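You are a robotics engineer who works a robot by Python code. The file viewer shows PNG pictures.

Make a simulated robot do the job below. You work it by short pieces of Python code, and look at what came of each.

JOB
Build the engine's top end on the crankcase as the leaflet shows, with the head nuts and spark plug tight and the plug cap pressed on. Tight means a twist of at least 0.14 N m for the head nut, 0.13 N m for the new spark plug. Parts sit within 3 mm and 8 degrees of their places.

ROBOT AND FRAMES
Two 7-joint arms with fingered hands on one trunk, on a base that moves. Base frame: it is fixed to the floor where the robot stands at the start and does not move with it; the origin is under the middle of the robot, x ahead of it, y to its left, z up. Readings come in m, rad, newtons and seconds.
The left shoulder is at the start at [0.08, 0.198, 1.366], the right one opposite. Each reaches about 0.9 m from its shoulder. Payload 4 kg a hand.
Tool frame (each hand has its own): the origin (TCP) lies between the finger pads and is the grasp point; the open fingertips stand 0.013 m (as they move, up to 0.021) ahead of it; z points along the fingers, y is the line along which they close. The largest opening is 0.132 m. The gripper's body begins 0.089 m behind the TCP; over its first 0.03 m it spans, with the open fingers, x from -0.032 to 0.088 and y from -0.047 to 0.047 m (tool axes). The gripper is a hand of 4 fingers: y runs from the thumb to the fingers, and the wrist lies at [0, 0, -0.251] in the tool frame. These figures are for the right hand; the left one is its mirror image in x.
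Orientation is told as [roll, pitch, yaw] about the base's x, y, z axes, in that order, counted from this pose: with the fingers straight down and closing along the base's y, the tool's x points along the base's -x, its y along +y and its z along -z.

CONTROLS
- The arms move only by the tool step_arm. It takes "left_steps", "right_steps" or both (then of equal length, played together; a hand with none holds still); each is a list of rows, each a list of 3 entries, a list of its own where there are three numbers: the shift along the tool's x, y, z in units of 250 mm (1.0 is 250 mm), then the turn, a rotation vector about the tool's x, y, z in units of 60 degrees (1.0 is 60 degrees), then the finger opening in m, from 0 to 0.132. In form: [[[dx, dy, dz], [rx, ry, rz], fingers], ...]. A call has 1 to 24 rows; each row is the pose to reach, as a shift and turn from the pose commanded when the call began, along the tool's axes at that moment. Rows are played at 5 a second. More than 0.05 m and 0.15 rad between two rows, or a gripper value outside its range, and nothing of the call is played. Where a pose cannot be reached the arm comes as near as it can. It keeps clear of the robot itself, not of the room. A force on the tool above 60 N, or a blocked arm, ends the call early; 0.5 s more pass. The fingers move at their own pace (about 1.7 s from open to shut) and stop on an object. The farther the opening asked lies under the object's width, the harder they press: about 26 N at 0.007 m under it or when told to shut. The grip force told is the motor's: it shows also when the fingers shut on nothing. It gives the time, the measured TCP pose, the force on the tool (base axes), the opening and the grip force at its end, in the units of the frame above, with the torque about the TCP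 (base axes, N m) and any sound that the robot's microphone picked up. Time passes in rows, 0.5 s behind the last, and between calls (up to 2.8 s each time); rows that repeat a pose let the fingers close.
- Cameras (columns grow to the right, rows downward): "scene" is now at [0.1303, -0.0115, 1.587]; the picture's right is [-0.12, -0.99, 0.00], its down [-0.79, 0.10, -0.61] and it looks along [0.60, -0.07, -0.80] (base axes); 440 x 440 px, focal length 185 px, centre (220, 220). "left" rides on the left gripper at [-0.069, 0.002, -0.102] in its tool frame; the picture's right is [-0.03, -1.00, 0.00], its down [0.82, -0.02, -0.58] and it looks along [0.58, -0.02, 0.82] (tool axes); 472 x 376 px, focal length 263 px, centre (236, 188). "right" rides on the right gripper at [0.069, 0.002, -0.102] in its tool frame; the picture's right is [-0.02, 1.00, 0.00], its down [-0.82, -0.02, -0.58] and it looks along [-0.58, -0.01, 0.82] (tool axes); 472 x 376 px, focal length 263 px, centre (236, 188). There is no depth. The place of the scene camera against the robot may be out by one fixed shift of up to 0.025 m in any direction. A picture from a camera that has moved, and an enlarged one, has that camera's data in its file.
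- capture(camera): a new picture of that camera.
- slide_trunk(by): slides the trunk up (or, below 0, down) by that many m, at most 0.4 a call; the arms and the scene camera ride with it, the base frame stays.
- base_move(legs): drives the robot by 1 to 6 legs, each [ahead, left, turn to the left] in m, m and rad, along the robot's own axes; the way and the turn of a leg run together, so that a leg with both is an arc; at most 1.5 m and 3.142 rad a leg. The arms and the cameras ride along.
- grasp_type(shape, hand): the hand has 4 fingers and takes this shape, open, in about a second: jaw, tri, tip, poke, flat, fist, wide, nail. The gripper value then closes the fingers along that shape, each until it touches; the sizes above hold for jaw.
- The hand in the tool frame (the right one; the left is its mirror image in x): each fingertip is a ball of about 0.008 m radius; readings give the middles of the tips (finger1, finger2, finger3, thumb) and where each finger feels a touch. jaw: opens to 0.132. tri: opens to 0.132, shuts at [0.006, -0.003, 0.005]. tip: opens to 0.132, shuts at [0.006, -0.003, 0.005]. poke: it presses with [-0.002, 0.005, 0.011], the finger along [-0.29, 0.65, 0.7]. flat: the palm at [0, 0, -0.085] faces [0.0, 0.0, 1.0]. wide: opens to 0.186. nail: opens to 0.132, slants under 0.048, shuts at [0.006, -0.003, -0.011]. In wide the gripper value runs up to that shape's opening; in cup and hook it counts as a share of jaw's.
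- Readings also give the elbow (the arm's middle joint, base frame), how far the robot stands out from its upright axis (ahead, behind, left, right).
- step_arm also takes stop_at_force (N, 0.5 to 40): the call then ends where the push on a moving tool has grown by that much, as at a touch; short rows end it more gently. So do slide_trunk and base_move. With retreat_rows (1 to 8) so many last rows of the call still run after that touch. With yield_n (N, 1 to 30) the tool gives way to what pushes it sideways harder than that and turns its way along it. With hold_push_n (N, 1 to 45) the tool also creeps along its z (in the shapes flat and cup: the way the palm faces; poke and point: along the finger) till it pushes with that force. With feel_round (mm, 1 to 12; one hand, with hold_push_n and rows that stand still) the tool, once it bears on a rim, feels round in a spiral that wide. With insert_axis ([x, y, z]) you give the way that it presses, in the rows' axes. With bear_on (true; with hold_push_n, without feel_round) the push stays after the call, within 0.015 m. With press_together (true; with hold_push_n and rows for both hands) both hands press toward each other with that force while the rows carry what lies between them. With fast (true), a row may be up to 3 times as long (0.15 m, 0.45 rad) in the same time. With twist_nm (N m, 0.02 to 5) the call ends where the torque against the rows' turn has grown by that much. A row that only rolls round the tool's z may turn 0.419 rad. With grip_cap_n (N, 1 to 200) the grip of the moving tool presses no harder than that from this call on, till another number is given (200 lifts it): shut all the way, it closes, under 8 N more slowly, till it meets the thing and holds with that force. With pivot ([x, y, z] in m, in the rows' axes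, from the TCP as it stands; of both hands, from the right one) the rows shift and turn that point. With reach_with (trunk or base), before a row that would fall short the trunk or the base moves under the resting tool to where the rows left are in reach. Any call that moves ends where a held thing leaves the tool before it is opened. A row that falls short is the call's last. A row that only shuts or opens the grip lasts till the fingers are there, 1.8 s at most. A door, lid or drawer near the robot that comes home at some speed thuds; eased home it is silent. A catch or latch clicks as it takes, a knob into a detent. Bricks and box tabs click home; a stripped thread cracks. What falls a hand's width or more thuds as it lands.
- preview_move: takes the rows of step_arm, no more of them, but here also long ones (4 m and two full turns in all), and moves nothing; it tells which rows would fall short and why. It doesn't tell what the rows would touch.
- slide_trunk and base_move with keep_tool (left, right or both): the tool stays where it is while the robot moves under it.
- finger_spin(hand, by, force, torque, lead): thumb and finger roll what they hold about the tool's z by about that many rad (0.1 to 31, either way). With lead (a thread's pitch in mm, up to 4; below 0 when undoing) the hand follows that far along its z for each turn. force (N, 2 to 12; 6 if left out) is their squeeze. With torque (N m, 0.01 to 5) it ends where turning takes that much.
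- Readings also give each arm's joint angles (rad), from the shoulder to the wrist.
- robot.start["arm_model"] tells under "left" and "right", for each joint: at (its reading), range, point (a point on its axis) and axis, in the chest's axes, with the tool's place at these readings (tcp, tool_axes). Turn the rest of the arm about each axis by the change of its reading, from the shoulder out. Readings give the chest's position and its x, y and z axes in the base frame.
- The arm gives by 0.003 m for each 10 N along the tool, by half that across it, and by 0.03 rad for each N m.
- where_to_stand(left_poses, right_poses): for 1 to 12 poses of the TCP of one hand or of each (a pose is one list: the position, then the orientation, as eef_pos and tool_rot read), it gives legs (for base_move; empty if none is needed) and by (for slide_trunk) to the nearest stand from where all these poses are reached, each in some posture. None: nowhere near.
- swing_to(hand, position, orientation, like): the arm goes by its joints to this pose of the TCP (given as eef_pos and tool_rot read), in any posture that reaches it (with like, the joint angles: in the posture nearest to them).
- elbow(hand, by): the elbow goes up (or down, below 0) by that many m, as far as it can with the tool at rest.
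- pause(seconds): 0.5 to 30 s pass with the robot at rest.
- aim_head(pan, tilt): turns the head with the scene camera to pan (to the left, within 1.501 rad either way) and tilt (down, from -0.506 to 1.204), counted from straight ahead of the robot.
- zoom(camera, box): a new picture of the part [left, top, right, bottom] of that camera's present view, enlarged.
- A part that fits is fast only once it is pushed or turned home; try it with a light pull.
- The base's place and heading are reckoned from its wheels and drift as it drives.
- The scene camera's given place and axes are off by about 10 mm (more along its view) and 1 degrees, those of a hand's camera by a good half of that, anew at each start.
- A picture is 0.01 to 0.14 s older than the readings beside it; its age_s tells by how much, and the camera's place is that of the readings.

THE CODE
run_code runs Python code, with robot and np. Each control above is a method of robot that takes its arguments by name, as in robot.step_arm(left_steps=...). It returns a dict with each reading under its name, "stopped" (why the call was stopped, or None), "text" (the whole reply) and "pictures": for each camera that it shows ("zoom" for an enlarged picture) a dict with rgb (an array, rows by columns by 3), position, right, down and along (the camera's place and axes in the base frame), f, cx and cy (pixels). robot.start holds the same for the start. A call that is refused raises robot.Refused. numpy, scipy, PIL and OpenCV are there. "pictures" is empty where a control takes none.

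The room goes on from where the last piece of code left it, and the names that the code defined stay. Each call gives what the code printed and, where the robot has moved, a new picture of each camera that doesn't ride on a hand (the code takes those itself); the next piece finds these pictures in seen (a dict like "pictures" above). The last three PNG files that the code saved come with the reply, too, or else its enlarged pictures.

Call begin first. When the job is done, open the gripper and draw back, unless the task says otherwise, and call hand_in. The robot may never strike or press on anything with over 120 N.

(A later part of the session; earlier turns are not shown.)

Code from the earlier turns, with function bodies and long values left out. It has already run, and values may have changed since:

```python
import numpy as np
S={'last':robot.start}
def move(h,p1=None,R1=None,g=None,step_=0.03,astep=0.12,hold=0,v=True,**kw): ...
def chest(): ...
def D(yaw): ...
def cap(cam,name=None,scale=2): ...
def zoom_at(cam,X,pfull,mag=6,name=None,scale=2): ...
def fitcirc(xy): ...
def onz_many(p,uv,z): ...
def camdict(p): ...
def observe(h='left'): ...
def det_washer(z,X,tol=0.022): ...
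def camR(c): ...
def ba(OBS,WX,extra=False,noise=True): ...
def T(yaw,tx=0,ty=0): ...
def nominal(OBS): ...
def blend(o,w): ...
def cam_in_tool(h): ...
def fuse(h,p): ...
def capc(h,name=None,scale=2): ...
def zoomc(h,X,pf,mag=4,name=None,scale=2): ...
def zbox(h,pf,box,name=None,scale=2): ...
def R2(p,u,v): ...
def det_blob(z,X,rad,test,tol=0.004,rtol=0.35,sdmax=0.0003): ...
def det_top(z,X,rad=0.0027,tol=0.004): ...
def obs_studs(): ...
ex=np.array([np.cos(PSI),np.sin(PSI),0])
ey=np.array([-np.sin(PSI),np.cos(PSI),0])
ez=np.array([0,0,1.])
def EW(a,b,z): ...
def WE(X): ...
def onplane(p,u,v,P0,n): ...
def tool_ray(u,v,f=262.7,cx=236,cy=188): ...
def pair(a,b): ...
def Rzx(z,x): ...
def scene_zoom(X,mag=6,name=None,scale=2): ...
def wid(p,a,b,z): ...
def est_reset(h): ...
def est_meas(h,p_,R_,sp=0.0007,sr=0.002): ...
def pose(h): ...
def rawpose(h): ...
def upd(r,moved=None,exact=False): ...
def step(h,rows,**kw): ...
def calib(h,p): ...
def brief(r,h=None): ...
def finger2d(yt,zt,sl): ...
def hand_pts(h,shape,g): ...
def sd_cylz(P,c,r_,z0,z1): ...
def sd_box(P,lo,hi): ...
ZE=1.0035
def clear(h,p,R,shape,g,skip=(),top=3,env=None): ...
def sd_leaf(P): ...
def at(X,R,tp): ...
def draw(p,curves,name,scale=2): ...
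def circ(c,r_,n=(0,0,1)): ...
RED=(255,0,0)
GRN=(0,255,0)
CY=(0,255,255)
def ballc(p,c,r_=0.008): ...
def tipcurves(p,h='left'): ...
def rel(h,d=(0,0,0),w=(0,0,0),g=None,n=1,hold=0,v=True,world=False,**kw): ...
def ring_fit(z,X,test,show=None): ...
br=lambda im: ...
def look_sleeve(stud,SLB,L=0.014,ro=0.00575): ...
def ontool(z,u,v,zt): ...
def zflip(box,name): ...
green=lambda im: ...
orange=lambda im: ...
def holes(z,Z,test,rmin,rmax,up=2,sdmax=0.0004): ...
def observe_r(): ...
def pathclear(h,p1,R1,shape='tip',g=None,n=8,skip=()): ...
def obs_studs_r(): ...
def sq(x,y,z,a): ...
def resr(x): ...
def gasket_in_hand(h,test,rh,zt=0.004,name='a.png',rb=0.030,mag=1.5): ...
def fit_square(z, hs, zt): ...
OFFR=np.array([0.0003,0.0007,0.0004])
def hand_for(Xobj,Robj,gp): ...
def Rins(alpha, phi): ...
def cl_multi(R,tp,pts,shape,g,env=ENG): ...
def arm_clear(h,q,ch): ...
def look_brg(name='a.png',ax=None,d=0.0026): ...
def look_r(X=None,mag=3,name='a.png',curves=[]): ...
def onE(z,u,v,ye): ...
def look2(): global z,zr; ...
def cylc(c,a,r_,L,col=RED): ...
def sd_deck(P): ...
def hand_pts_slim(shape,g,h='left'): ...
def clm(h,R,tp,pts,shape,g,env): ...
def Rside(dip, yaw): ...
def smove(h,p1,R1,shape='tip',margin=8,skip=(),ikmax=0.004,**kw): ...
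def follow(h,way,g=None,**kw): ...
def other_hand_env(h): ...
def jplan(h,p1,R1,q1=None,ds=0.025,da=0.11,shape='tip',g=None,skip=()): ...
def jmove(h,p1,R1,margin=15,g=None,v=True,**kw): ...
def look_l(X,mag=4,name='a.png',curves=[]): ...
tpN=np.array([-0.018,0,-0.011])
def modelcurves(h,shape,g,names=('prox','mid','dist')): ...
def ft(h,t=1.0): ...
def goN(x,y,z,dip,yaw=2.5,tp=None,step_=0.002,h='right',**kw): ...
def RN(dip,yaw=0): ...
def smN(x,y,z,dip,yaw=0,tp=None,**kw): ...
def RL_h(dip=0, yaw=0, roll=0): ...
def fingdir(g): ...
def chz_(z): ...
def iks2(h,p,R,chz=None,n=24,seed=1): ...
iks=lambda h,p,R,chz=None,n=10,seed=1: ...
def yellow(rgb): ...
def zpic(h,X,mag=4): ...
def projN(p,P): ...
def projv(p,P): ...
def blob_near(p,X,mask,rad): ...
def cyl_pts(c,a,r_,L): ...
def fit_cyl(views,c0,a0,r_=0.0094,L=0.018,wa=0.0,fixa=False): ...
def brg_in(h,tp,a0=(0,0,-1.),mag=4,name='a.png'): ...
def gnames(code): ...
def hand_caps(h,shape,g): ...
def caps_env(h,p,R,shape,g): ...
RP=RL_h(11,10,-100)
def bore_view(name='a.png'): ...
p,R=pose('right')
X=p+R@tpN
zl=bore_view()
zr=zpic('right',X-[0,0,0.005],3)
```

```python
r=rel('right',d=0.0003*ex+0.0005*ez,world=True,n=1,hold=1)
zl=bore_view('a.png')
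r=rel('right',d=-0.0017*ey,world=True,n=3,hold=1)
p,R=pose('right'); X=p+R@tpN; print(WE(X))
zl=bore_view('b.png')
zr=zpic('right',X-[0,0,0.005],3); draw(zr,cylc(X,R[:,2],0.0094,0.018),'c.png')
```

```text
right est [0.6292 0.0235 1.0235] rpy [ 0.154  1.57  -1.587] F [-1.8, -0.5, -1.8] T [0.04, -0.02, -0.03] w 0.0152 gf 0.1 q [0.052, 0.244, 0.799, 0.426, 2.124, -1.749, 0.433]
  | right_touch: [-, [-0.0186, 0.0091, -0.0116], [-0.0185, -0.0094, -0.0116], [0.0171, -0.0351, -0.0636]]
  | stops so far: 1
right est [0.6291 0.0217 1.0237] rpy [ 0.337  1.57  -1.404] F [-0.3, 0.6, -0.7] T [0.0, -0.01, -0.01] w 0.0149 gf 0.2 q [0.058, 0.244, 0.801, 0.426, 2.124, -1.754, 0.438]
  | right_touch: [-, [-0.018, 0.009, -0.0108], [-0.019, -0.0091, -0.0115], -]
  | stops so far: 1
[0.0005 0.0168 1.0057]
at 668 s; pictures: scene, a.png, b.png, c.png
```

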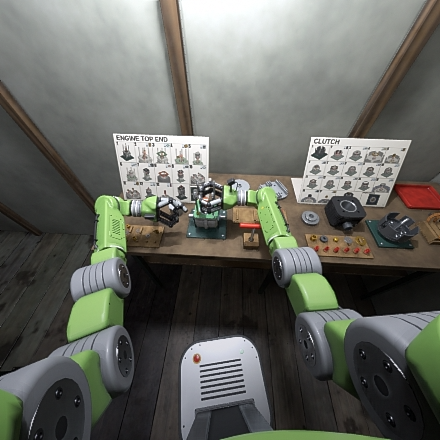

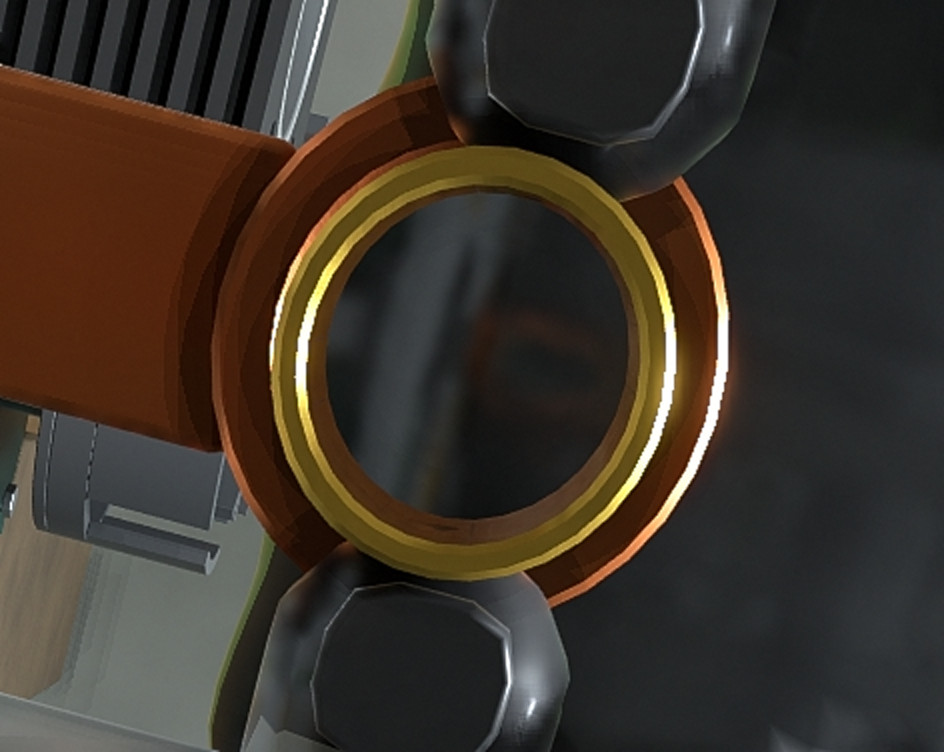

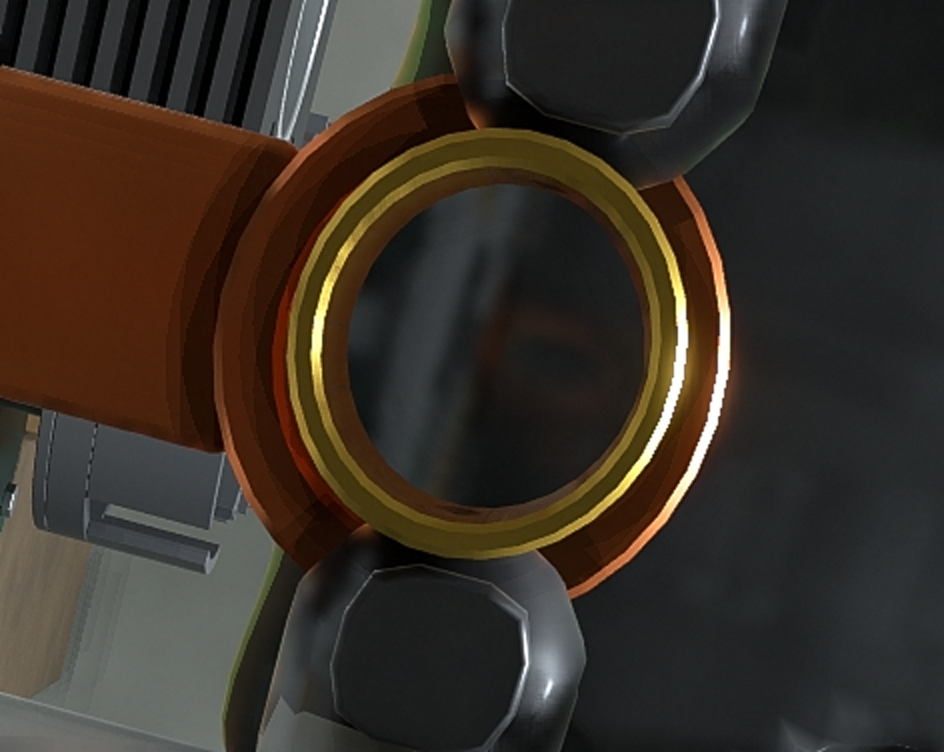

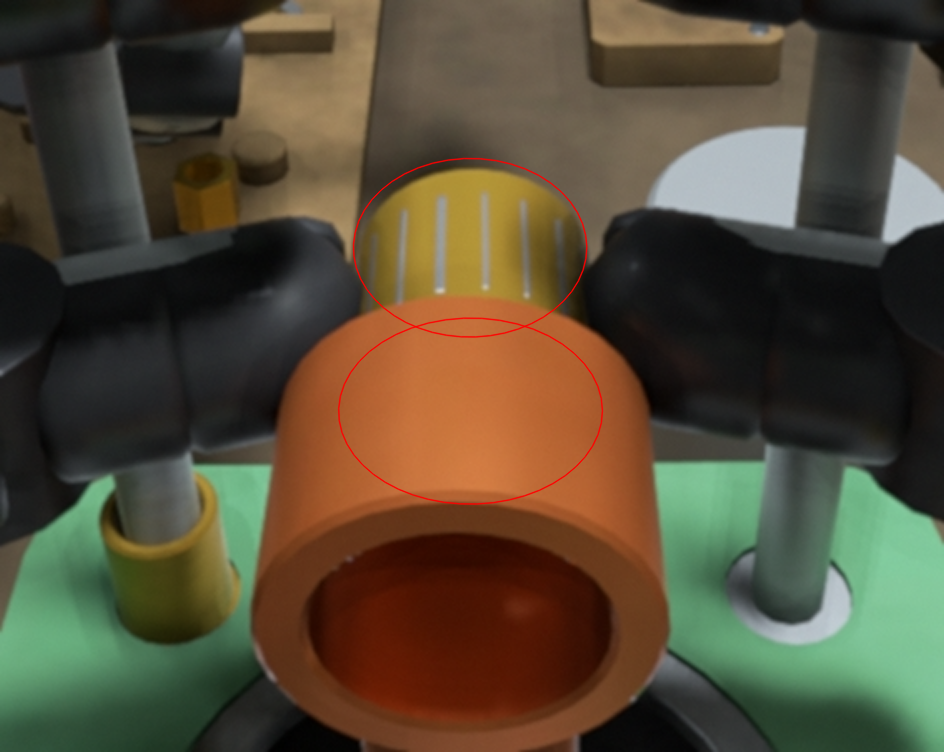

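```python
r=rel('right',d=0.0007*ey,world=True,n=1,hold=0)
r=rel('right',d=-0.00035*ex-0.0010*ez,world=True,n=2,hold=1)
p,R=pose('right'); X=p+R@tpN; print(WE(X))
zl=bore_view('b.png')
zr=zpic('right',X-[0,0,0.005],3); draw(zr,cylc(X,R[:,2],0.0094,0.018),'c.png')
```

```text
right est [0.6294 0.022  1.0239] rpy [ 0.768  1.57  -0.973] F [-1.2, 0.1, -1.0] T [0.02, -0.02, -0.05] w 0.015 gf 0.1 q [0.056, 0.244, 0.801, 0.426, 2.124, -1.756, 0.438]
  | right_touch: [-, [-0.0185, 0.009, -0.0113], [-0.0182, -0.0088, -0.0119], -]
  | stops so far: 1
right est [0.6291 0.0222 1.0228] rpy [ 0.793  1.571 -0.948] F [0.0, 0.1, 0.7] T [0.01, 0.03, 0.02] w 0.0149 gf 0.0 q [0.058, 0.246, 0.798, 0.424, 2.126, -1.758, 0.435]
  | right_touch: [-, [-0.0178, 0.0094, -0.0102], [-0.0188, -0.0086, -0.0109], -]
  | stops so far: 1
[0.0003 0.0173 1.0048]
at 669 s; pictures: scene, b.png, c.png
```

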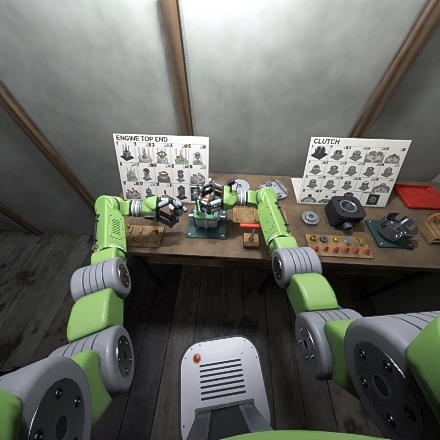

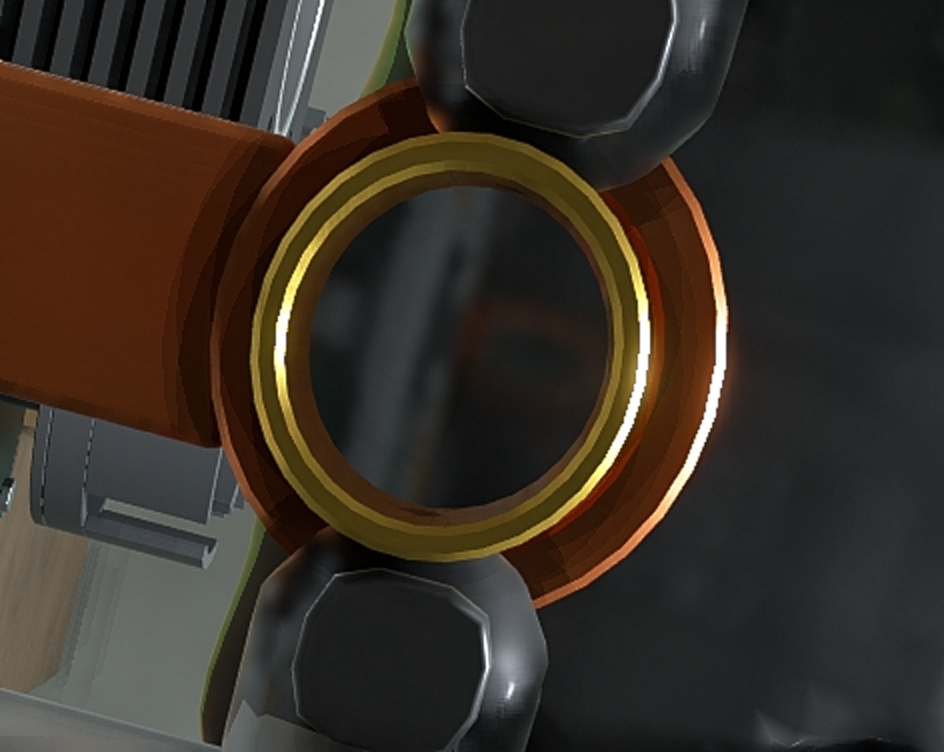

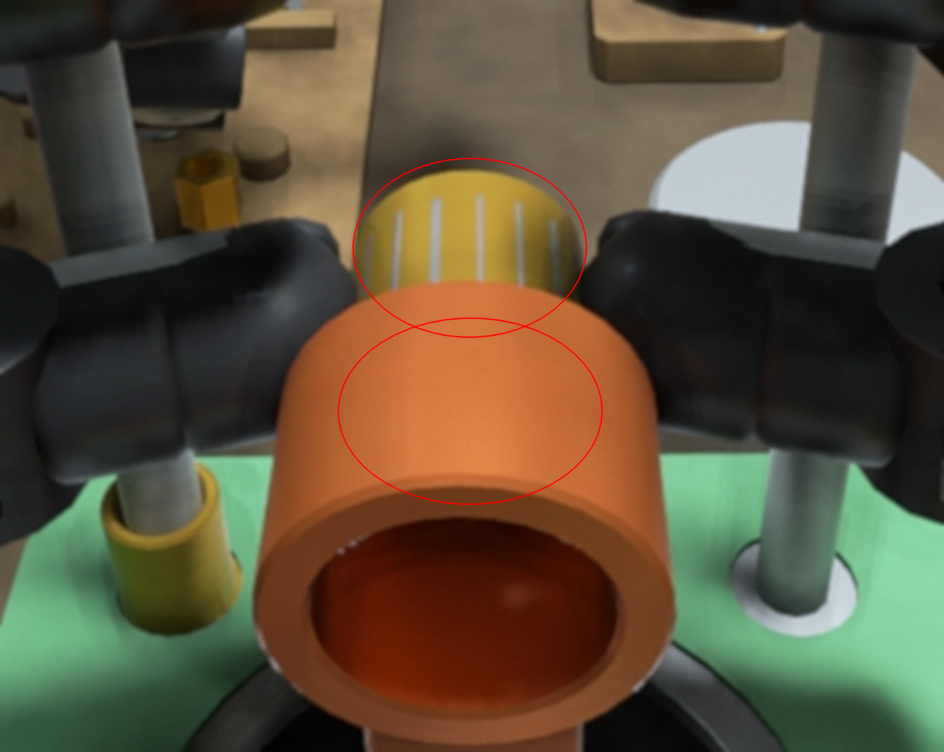

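```python
r=rel('right',d=0.0002*ex+0.0004*ez,world=True,n=1,hold=1)
zl=bore_view('a.png')
r=rel('right',d=-0.0011*ey,world=True,n=2,hold=1)
p,R=pose('right'); X=p+R@tpN; print(WE(X))
zl=bore_view('b.png')
zr=zpic('right',X-[0,0,0.005],3); draw(zr,cylc(X,R[:,2],0.0094,0.018),'c.png')
```

```text
right est [0.6292 0.0222 1.023 ] rpy [ 0.306  1.57  -1.435] F [-0.6, -0.3, 0.1] T [-0.04, 0.0, 0.01] w 0.015 gf 0.0 q [0.056, 0.248, 0.796, 0.422, 2.126, -1.756, 0.435]
  | right_touch: [-, [-0.0182, 0.009, -0.0114], [-0.0191, -0.0093, -0.0108], -]
  | stops so far: 1
right est [0.6291 0.0213 1.0229] rpy [ 0.454  1.57  -1.287] F [0.1, 0.5, 0.3] T [0.03, 0.01, -0.04] w 0.015 gf 0.0 q [0.058, 0.248, 0.796, 0.422, 2.126, -1.758, 0.435]
  | right_touch: [-, [-0.0183, 0.0096, -0.0116], [-0.0189, -0.0092, -0.0113], -]
  | stops so far: 1
[0.0005 0.0165 1.0049]
at 670 s; pictures: scene, a.png, b.png, c.png
```

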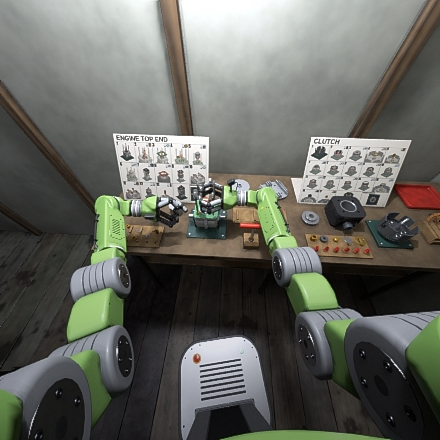

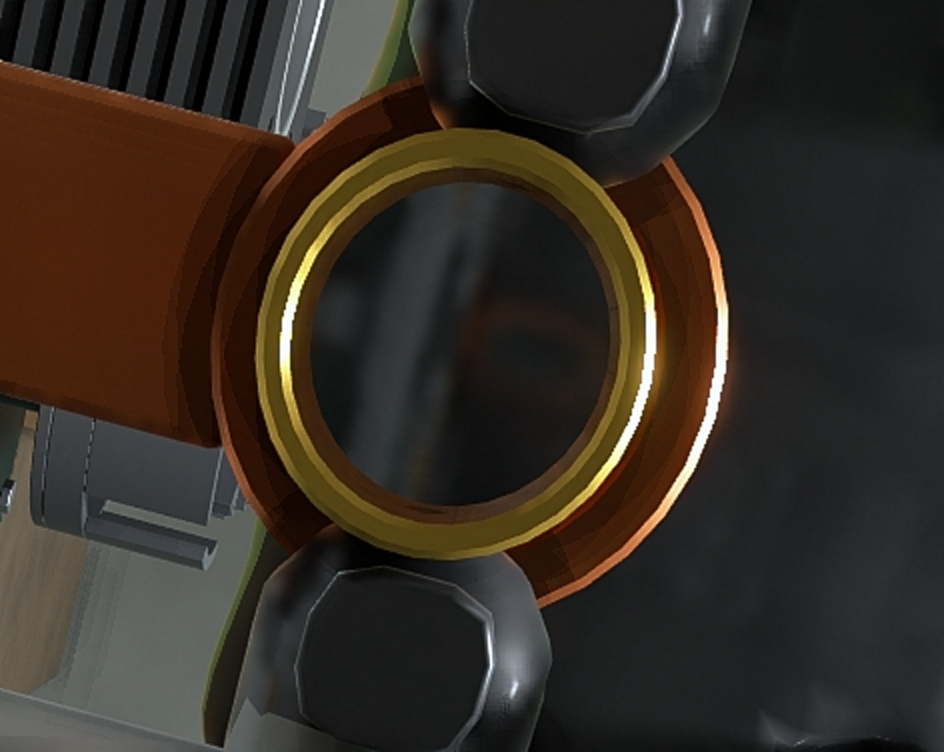

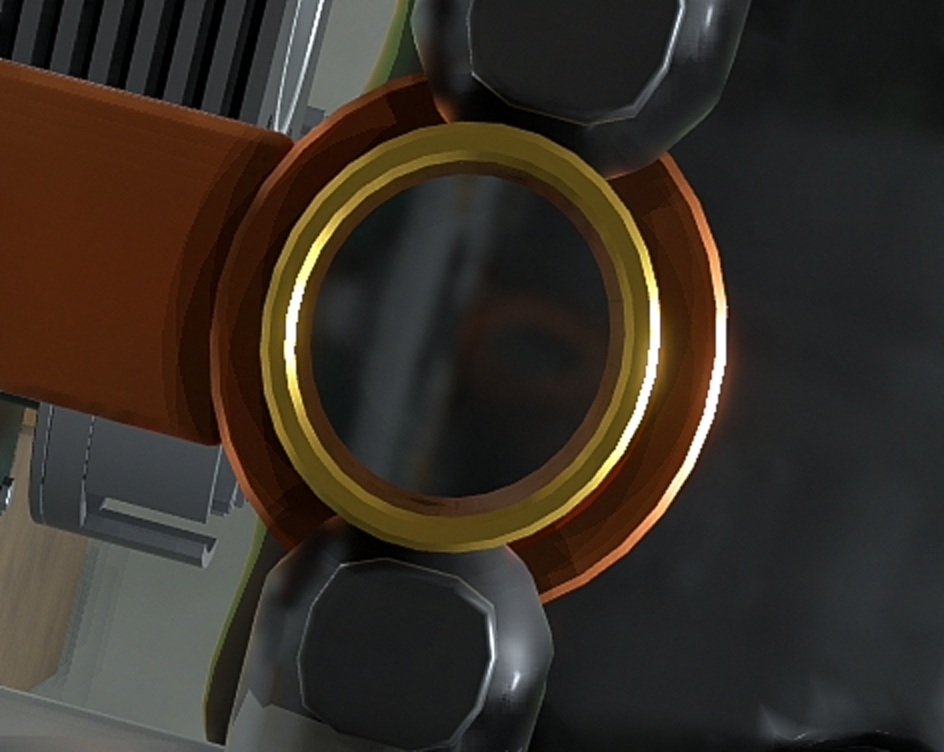

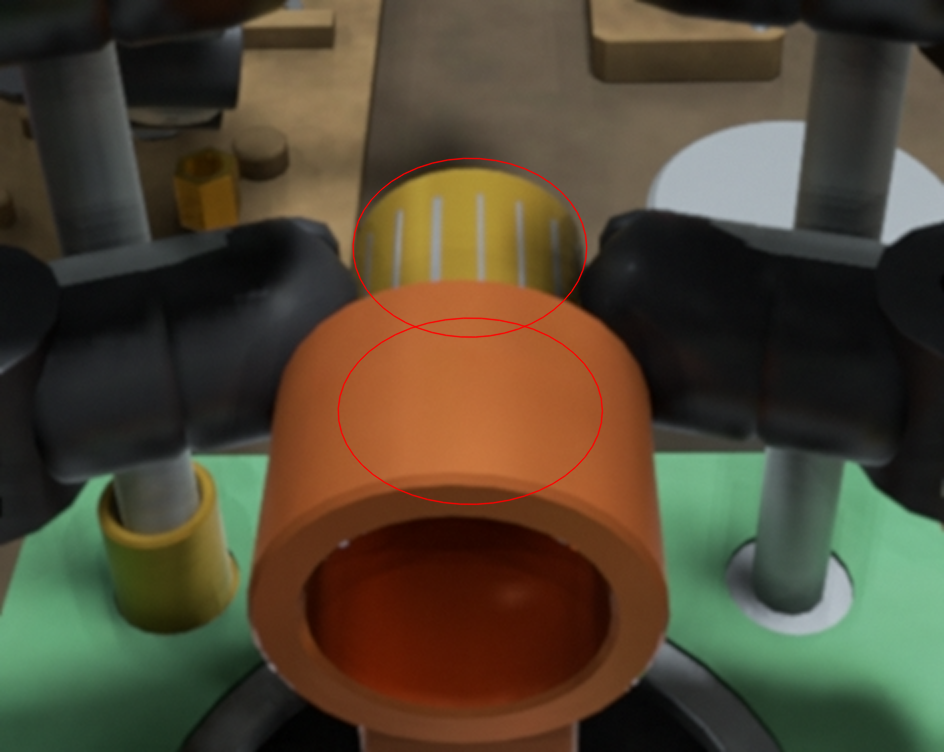

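```python
r=rel('right',d=0.0004*ez-0.0001*ex,world=True,n=1,hold=1)
zl=bore_view('a.png')
r=rel('right',d=-0.0015*ey,world=True,n=3,hold=1)
ft('right',0.5)
p,R=pose('right'); X=p+R@tpN; print(WE(X))
zl=bore_view('b.png')
zr=zpic('right',X-[0,0,0.005],3); draw(zr,cylc(X,R[:,2],0.0094,0.018),'c.png')
```

```text
right est [0.6289 0.0212 1.0233] rpy [-1.05   1.571 -2.791] F [-0.5, -0.2, 0.0] T [0.02, -0.02, -0.03] w 0.015 gf 0.1 q [0.058, 0.248, 0.798, 0.424, 2.126, -1.758, 0.438]
  | right_touch: [-, [-0.0182, 0.009, -0.0111], [-0.0192, -0.0095, -0.0112], -]
  | stops so far: 1
right est [0.6286 0.0199 1.0234] rpy [-1.95   1.57   2.592] F [-0.4, 0.5, 1.0] T [-0.03, 0.0, 0.02] w 0.015 gf 0.1 q [0.059, 0.243, 0.803, 0.426, 2.126, -1.759, 0.44]
  | right_touch: [-, [-0.018, 0.0088, -0.0101], [-0.0189, -0.0098, -0.0108], -]
  | stops so far: 1
F [-0.26  0.05 -0.01] tau [-0.01, -0.03, 0.01] pos [-0.0002  0.0273  1.0235] rot [0.829, 1.571, -0.912] w 0.015 gf 0.1
  tips [[0.0184, 0.0147, -0.0112], [-0.0185, 0.0162, -0.0108], [-0.0177, -0.0161, -0.0115], [0.0186, -0.0161, -0.0111]] [('right_touch', [None, [-0.0182, 0.0086, -0.011], [-0.0192, -0.0101, -0.0107], None])]
[0.0003 0.015  1.0054]
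at 672 s; pictures: scene, a.png, b.png, c.png
```

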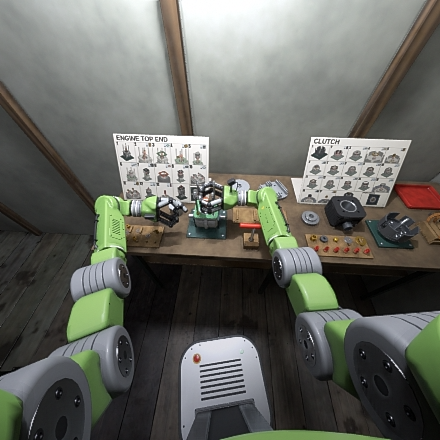

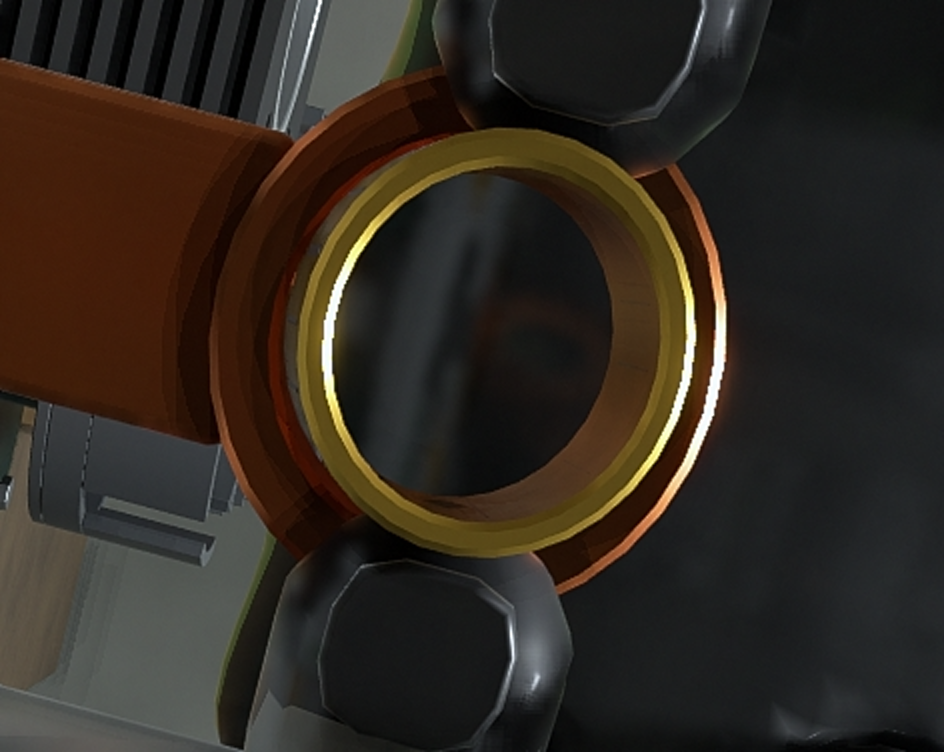

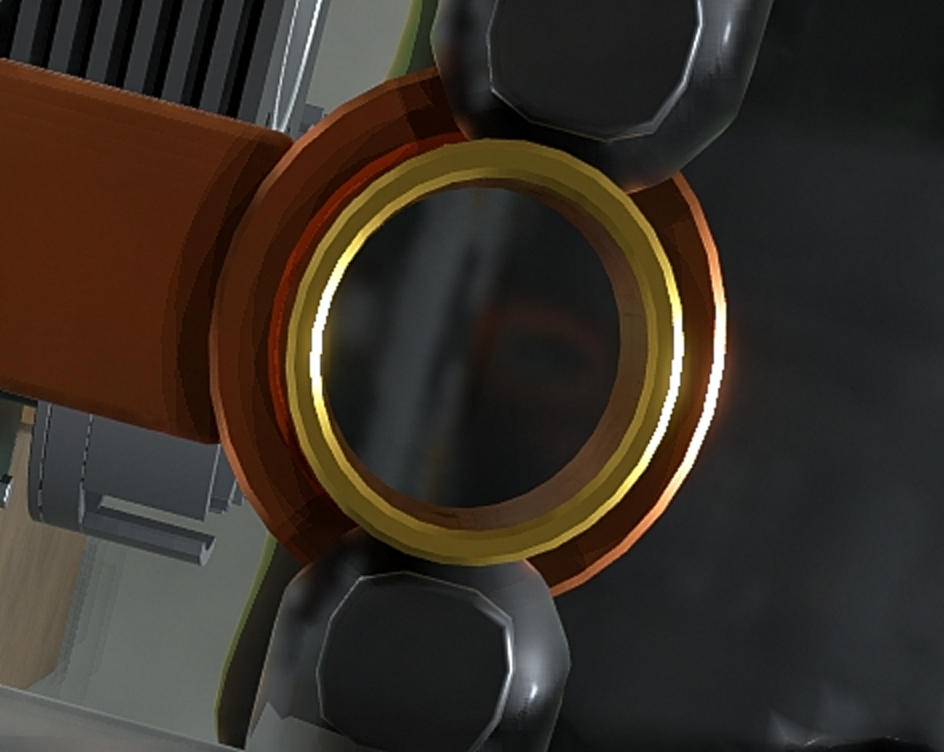

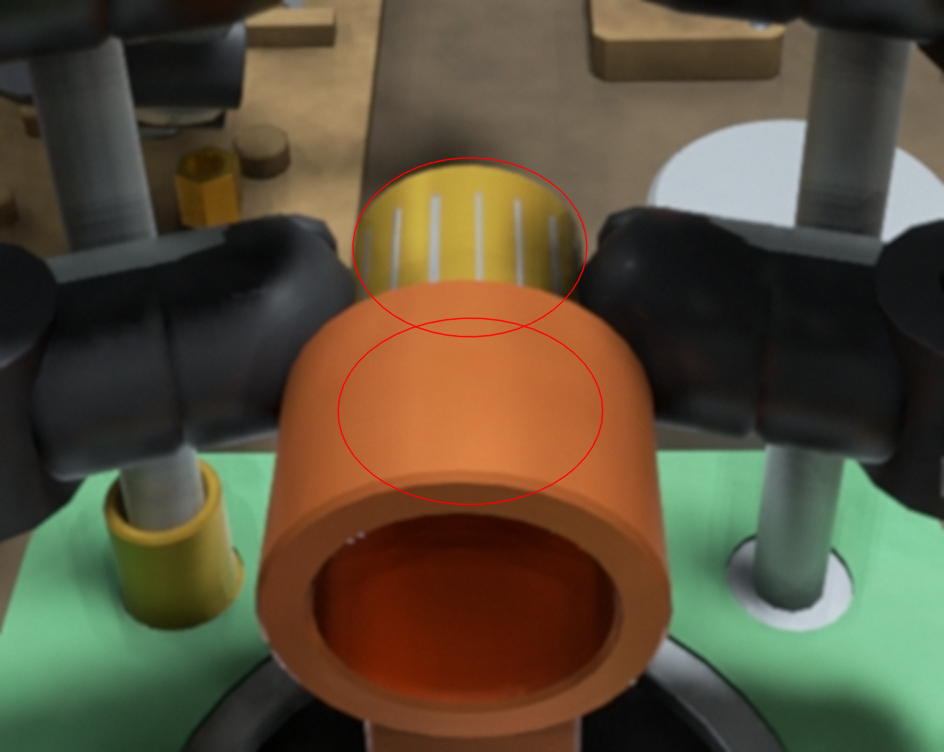

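```python
print(S['last']['left_fingertips'])
tpK=np.array(S['last']['left_fingertips'][3])
r=move('left',at(EW(-0.003,0.06,ZE),RP,tpK),RP,step_=0.015)
r=move('left',at(EW(0.0,0.037,ZE-0.001),RP,tpK),RP,step_=0.008,hold=1)
print(r['left_fingertips'])
pL,RL=pose('left'); K=pL+RL@np.array(r['left_fingertips'][3]); print(WE(K))
def two(Xc=None):
    pL,RL=pose('left'); K=pL+RL@np.array(S['last']['left_fingertips'][3])
    zl=zpic('left',EW(0,0.022,ZE),3.5); draw(zl,[(ballc(zl,K),CY),(np.linspace(EW(0,-0.01,ZE),EW(0,0.05,ZE),5),GRN)],'a.png')
    zr=zpic('right',EW(0,0.018,ZE),3); draw(zr,[(ballc(zr,K),CY),(np.linspace(EW(0,-0.01,ZE),EW(0,0.05,ZE),5),GRN)],'b.png')
    print('thumb',np.round(WE(K),4))
two()
```

```text
[[-0.0181, 0.0119, -0.0332], [0.0183, 0.0104, -0.0323], [0.0181, -0.0106, -0.0332], [-0.0006, 0.0002, 0.0063]]
left est [0.6315 0.0604 1.0047] rpy [-1.376  0.171  0.018] F [-0.8, 0.5, -0.3] T [0.02, 0.0, 0.03] w 0.0 gf 0.0 q [0.195, 0.627, 0.51, 0.29, 2.108, -2.173, 2.314]
  | right_touch: [-, [-0.0181, 0.0094, -0.0102], [-0.0186, -0.0102, -0.0124], -]
  | stops so far: 1
left est [0.6305 0.0366 1.0037] rpy [-1.375  0.171  0.018] F [0.0, 0.2, 0.0] T [0.02, 0.03, -0.03] w 0.0 gf 0.1 q [0.154, 0.581, 0.543, 0.319, 2.082, -2.114, 2.306]
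  | right_touch: [-, [-0.0184, 0.0095, -0.0114], [-0.0181, -0.009, -0.0101], -]
  | stops so far: 1
[[-0.0181, 0.0119, -0.0332], [0.0183, 0.0104, -0.0323], [0.0181, -0.0106, -0.0332], [-0.0006, 0.0002, 0.0063]]
[0.0004 0.0368 1.0022]
thumb [0.0004 0.0368 1.0022]
at 675 s; pictures: scene, a.png, b.png
```

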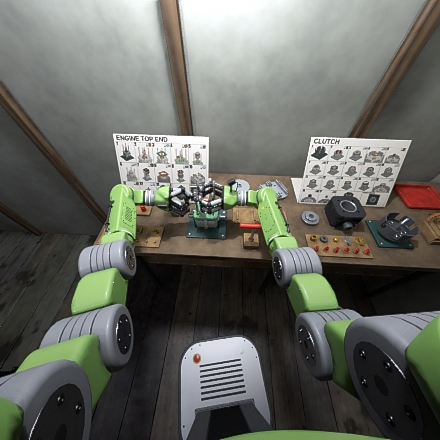

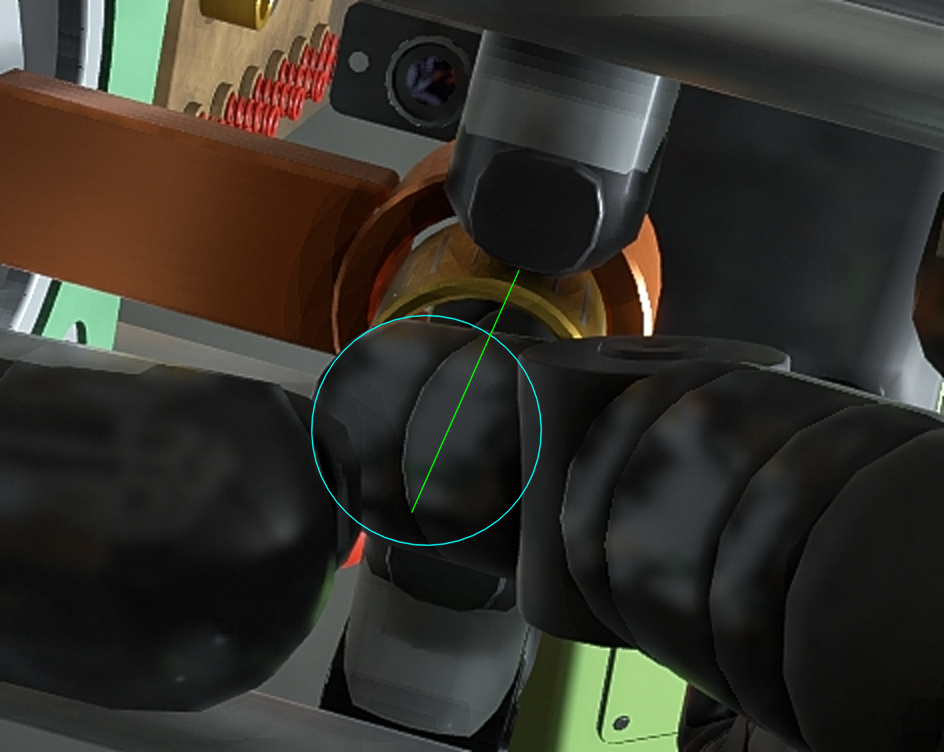

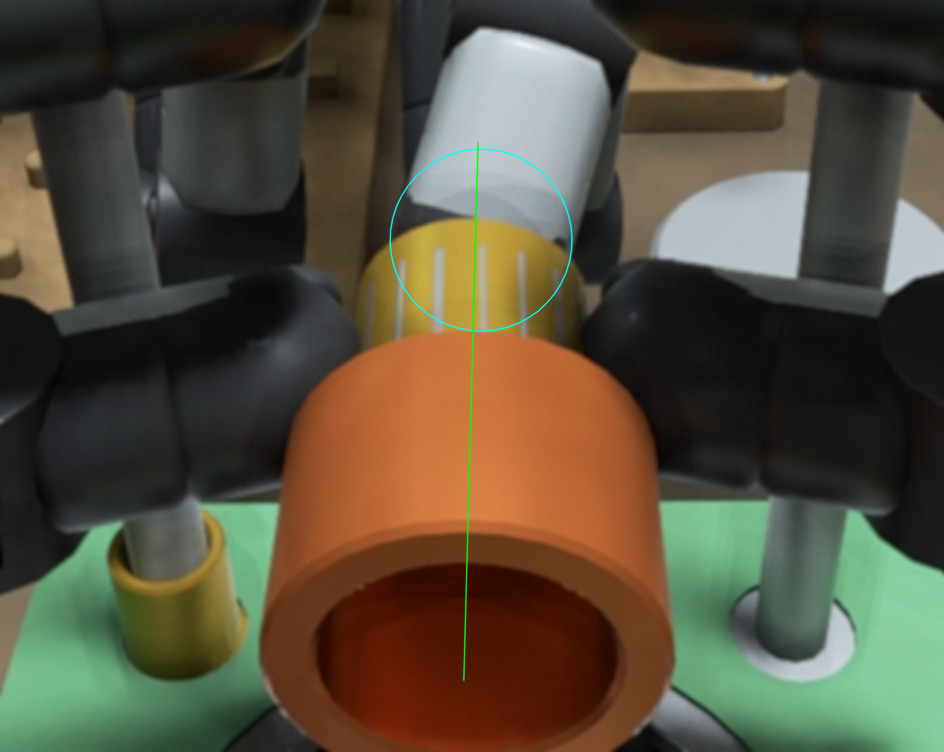

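```python
r=rel('left',d=-0.0008*ex+0.0007*ez-0.006*ey,world=True,n=3)
r=rel('left',d=-0.005*ey,world=True,n=5,hold=1,stop_at_force=4)
two()
```

```text
left est [0.6285 0.0309 1.0042] rpy [-1.375  0.17   0.019] F [0.3, 0.4, -0.2] T [0.0, 0.05, -0.05] w 0.0 gf 0.0 q [0.145, 0.557, 0.567, 0.332, 2.079, -2.103, 2.314]
  | right_touch: [-, [-0.0183, 0.0087, -0.0112], [-0.0194, -0.0091, -0.0125], -]
  | stops so far: 1
left est [0.6277 0.026  1.0043] rpy [-1.375  0.169  0.019] F [0.5, 0.3, -0.3] T [-0.01, 0.02, 0.04] w 0.0 gf 0.0 q [0.136, 0.543, 0.579, 0.34, 2.075, -2.093, 2.316]
  | left_touch: [-, -, -, [-0.0006, -0.0015, 0.0071]]
  | right_touch: [-, [-0.0182, 0.0088, -0.0112], [-0.0191, -0.0094, -0.0105], -]
  | stops so far: 1
thumb [-0.0012  0.0266  1.0025]
at 677 s; pictures: scene, a.png, b.png
```

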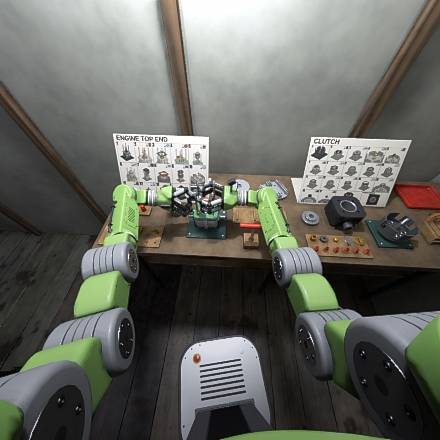

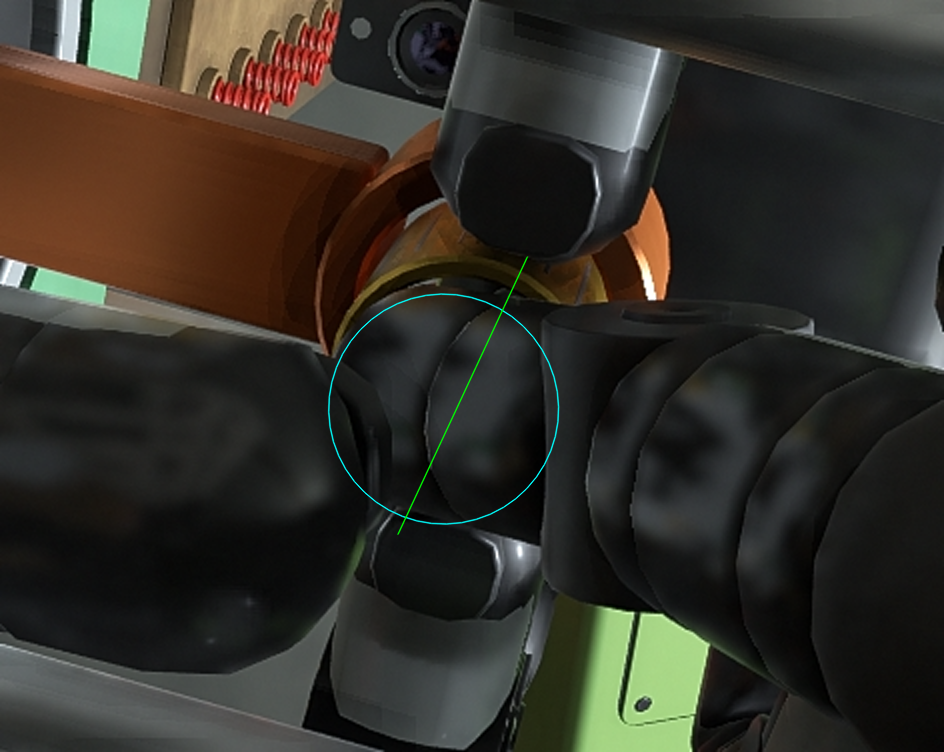

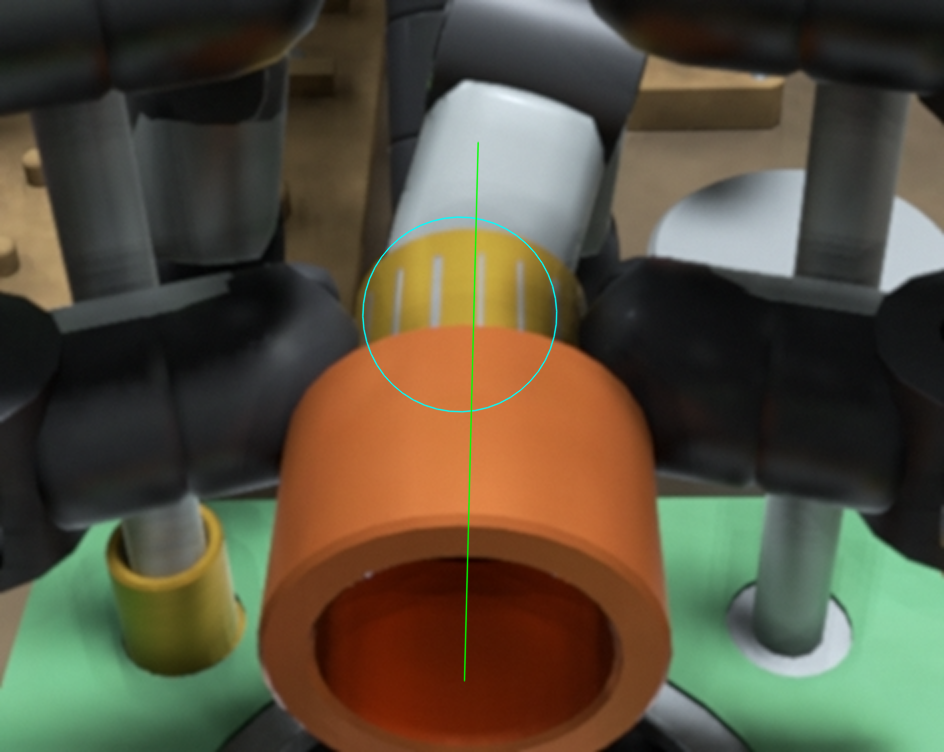

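```python
r=rel('left',d=0.0005*ex+0.0003*ez-0.004*ey,world=True,n=4,hold=1,stop_at_force=4)
two()
```

```text
left est [0.6279 0.0219 1.0047] rpy [-1.375  0.169  0.019] F [-0.7, 3.3, 0.3] T [-0.02, 0.01, 0.0] w 0.0 gf 0.0 q [0.129, 0.541, 0.579, 0.342, 2.07, -2.084, 2.313]
  | left_touch: [-, -, -, [0.0008, -0.0018, 0.0069]]
  | right_touch: [-, [-0.0181, 0.0106, -0.0112], [-0.019, -0.0099, -0.0121], -]
  | stops so far: 1
thumb [-0.      0.0228  1.0041]
at 679 s; pictures: scene, a.png, b.png
```

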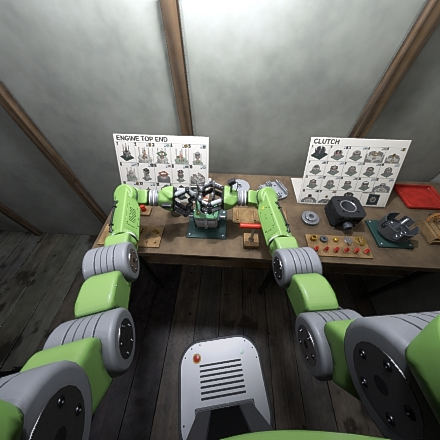

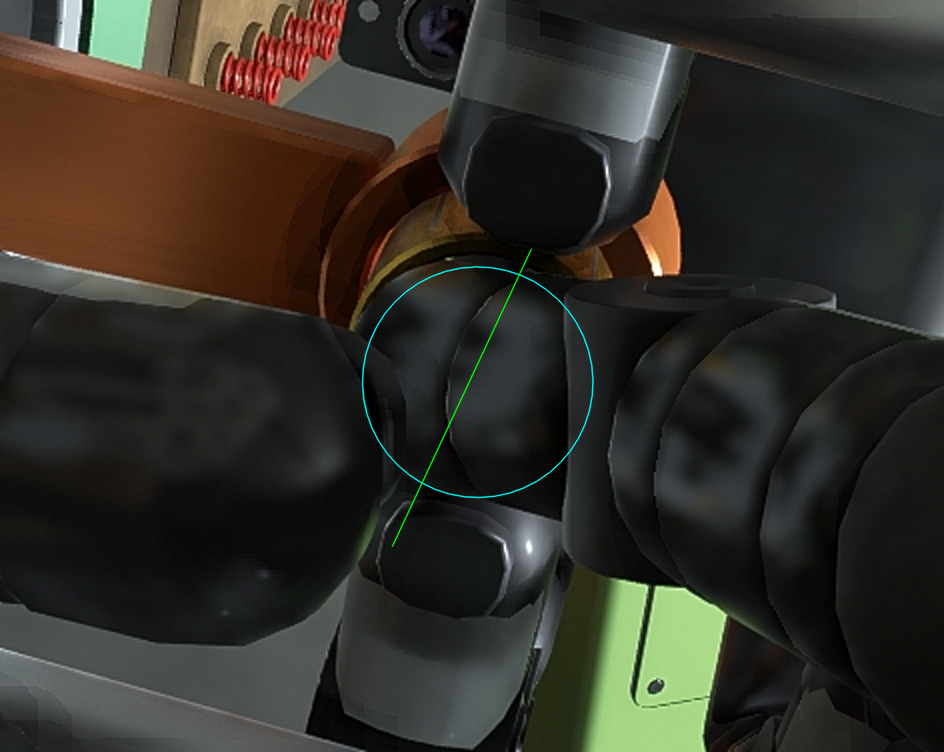

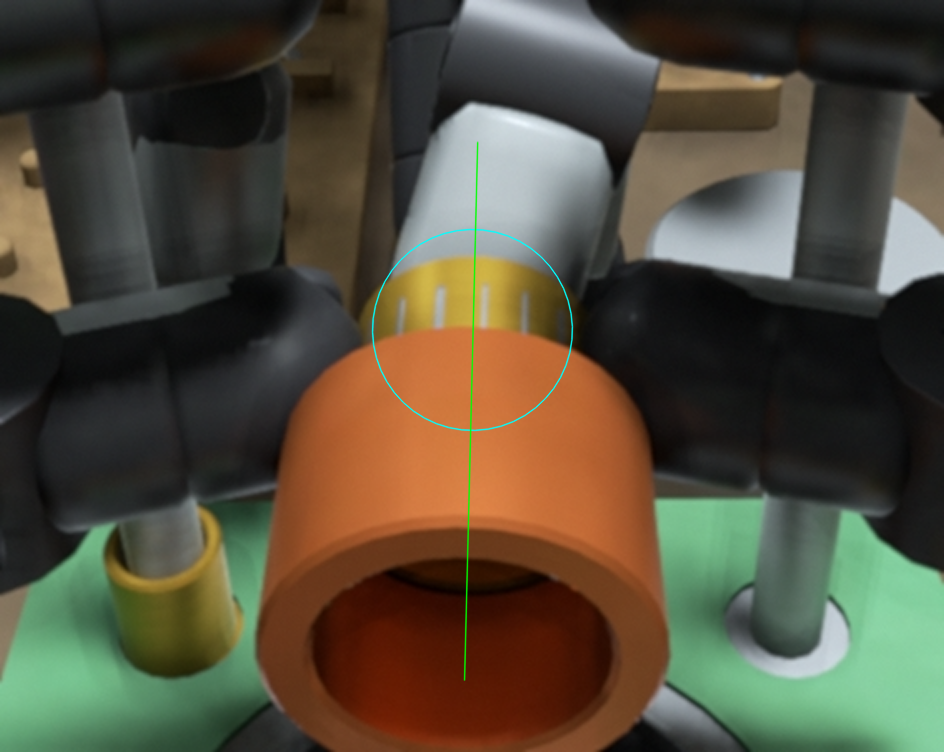

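```python
r=rel('left',d=-0.0003*ez-0.004*ey,world=True,n=4,hold=1,stop_at_force=6)
ft('left',0.5)
two()
```

```text
left est [0.6272 0.0181 1.0044] rpy [-1.375  0.169  0.019] F [-0.7, 1.7, 0.0] T [0.03, 0.01, 0.01] w 0.0 gf 0.1 q [0.122, 0.527, 0.59, 0.349, 2.068, -2.075, 2.314]
  | left_touch: [-, -, -, [-0.0011, -0.0019, 0.0063]]
  | right_touch: [-, [-0.0177, 0.0081, -0.0095], [-0.0185, -0.0098, -0.0128], -]
  | stops so far: 1
F [-0.23  1.51 -0.41] tau [0.0, 0.01, 0.01] pos [-0.0007  0.0244  1.0048] rot [-1.376, 0.169, 0.018] w 0.0 gf 0.2
  tips [[-0.0181, 0.0119, -0.0332], [0.0183, 0.0104, -0.0323], [0.0181, -0.0106, -0.0332], [0.0001, 0.0003, 0.0059]] [('left_touch', [None, None, None, [-0.001, -0.0016, 0.0071]]), ('right_touch', [None, [-0.0182, 0.0092, -0.0103], [-0.0192, -0.0099, -0.0108], None])]
thumb [0.     0.0184 1.0031]
at 681 s; pictures: scene, a.png, b.png
```

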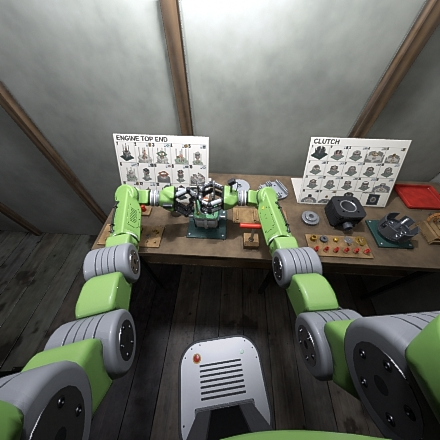

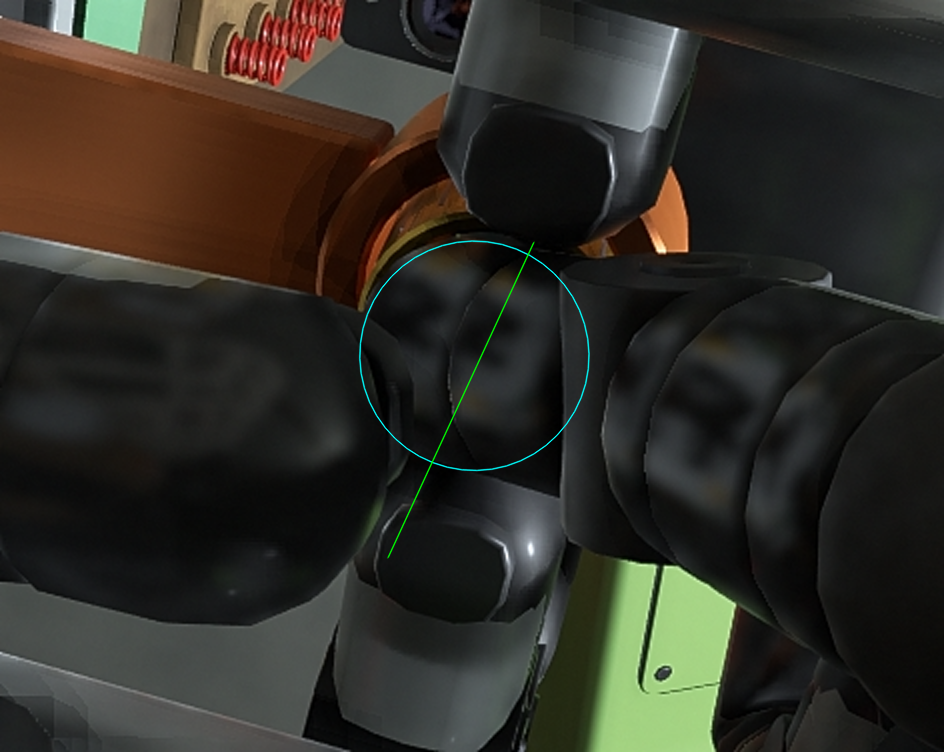

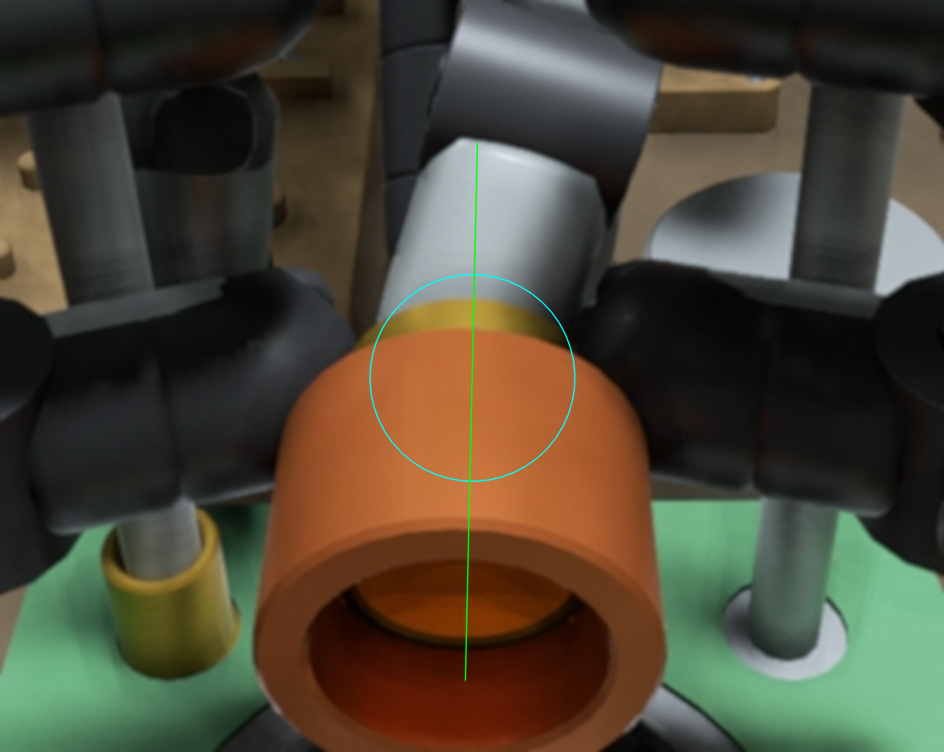

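```python
r=rel('left',d=-0.0035*ey,world=True,n=4,hold=1,stop_at_force=5)
ft('left',0.5)
two()
def lead_curves(ys):
    return [(circ(EW(0,y,ZE),0.0094,ey)+OFFR,col) for y,col in zip(ys,[RED,GRN,CY])]
zr=zpic('right',EW(0,0.0,ZE),4); draw(zr,lead_curves([-0.009,-0.006,-0.003]),'c.png')
```

```text
left est [0.6265 0.015  1.0044] rpy [-1.376  0.169  0.019] F [0.7, 2.3, -1.0] T [-0.02, 0.0, 0.0] w 0.0 gf 0.1 q [0.117, 0.52, 0.597, 0.354, 2.065, -2.068, 2.314]
  | left_touch: [-, -, -, [-0.0027, -0.005, 0.0042]]
  | right_touch: [-, [-0.0167, 0.0102, -0.01], [-0.0191, -0.0103, -0.0137], -]
  | stops so far: 1
F [-0.61  1.79 -0.89] tau [0.04, 0.01, 0.03] pos [-0.0013  0.0195  1.005 ] rot [-1.376, 0.169, 0.02] w 0.0 gf 0.1
  tips [[-0.0181, 0.0119, -0.0332], [0.0183, 0.0104, -0.0323], [0.0181, -0.0106, -0.0332], [-0.0003, 0.0003, 0.0058]] [('left_touch', [None, None, None, [-0.002, -0.0064, 0.0051]]), ('right_touch', [None, [-0.0156, 0.0102, -0.0081], [-0.0201, -0.0107, -0.0153], None])]
thumb [0.0001 0.015  1.003 ]
at 683 s; pictures: scene, a.png, b.png, c.png
```

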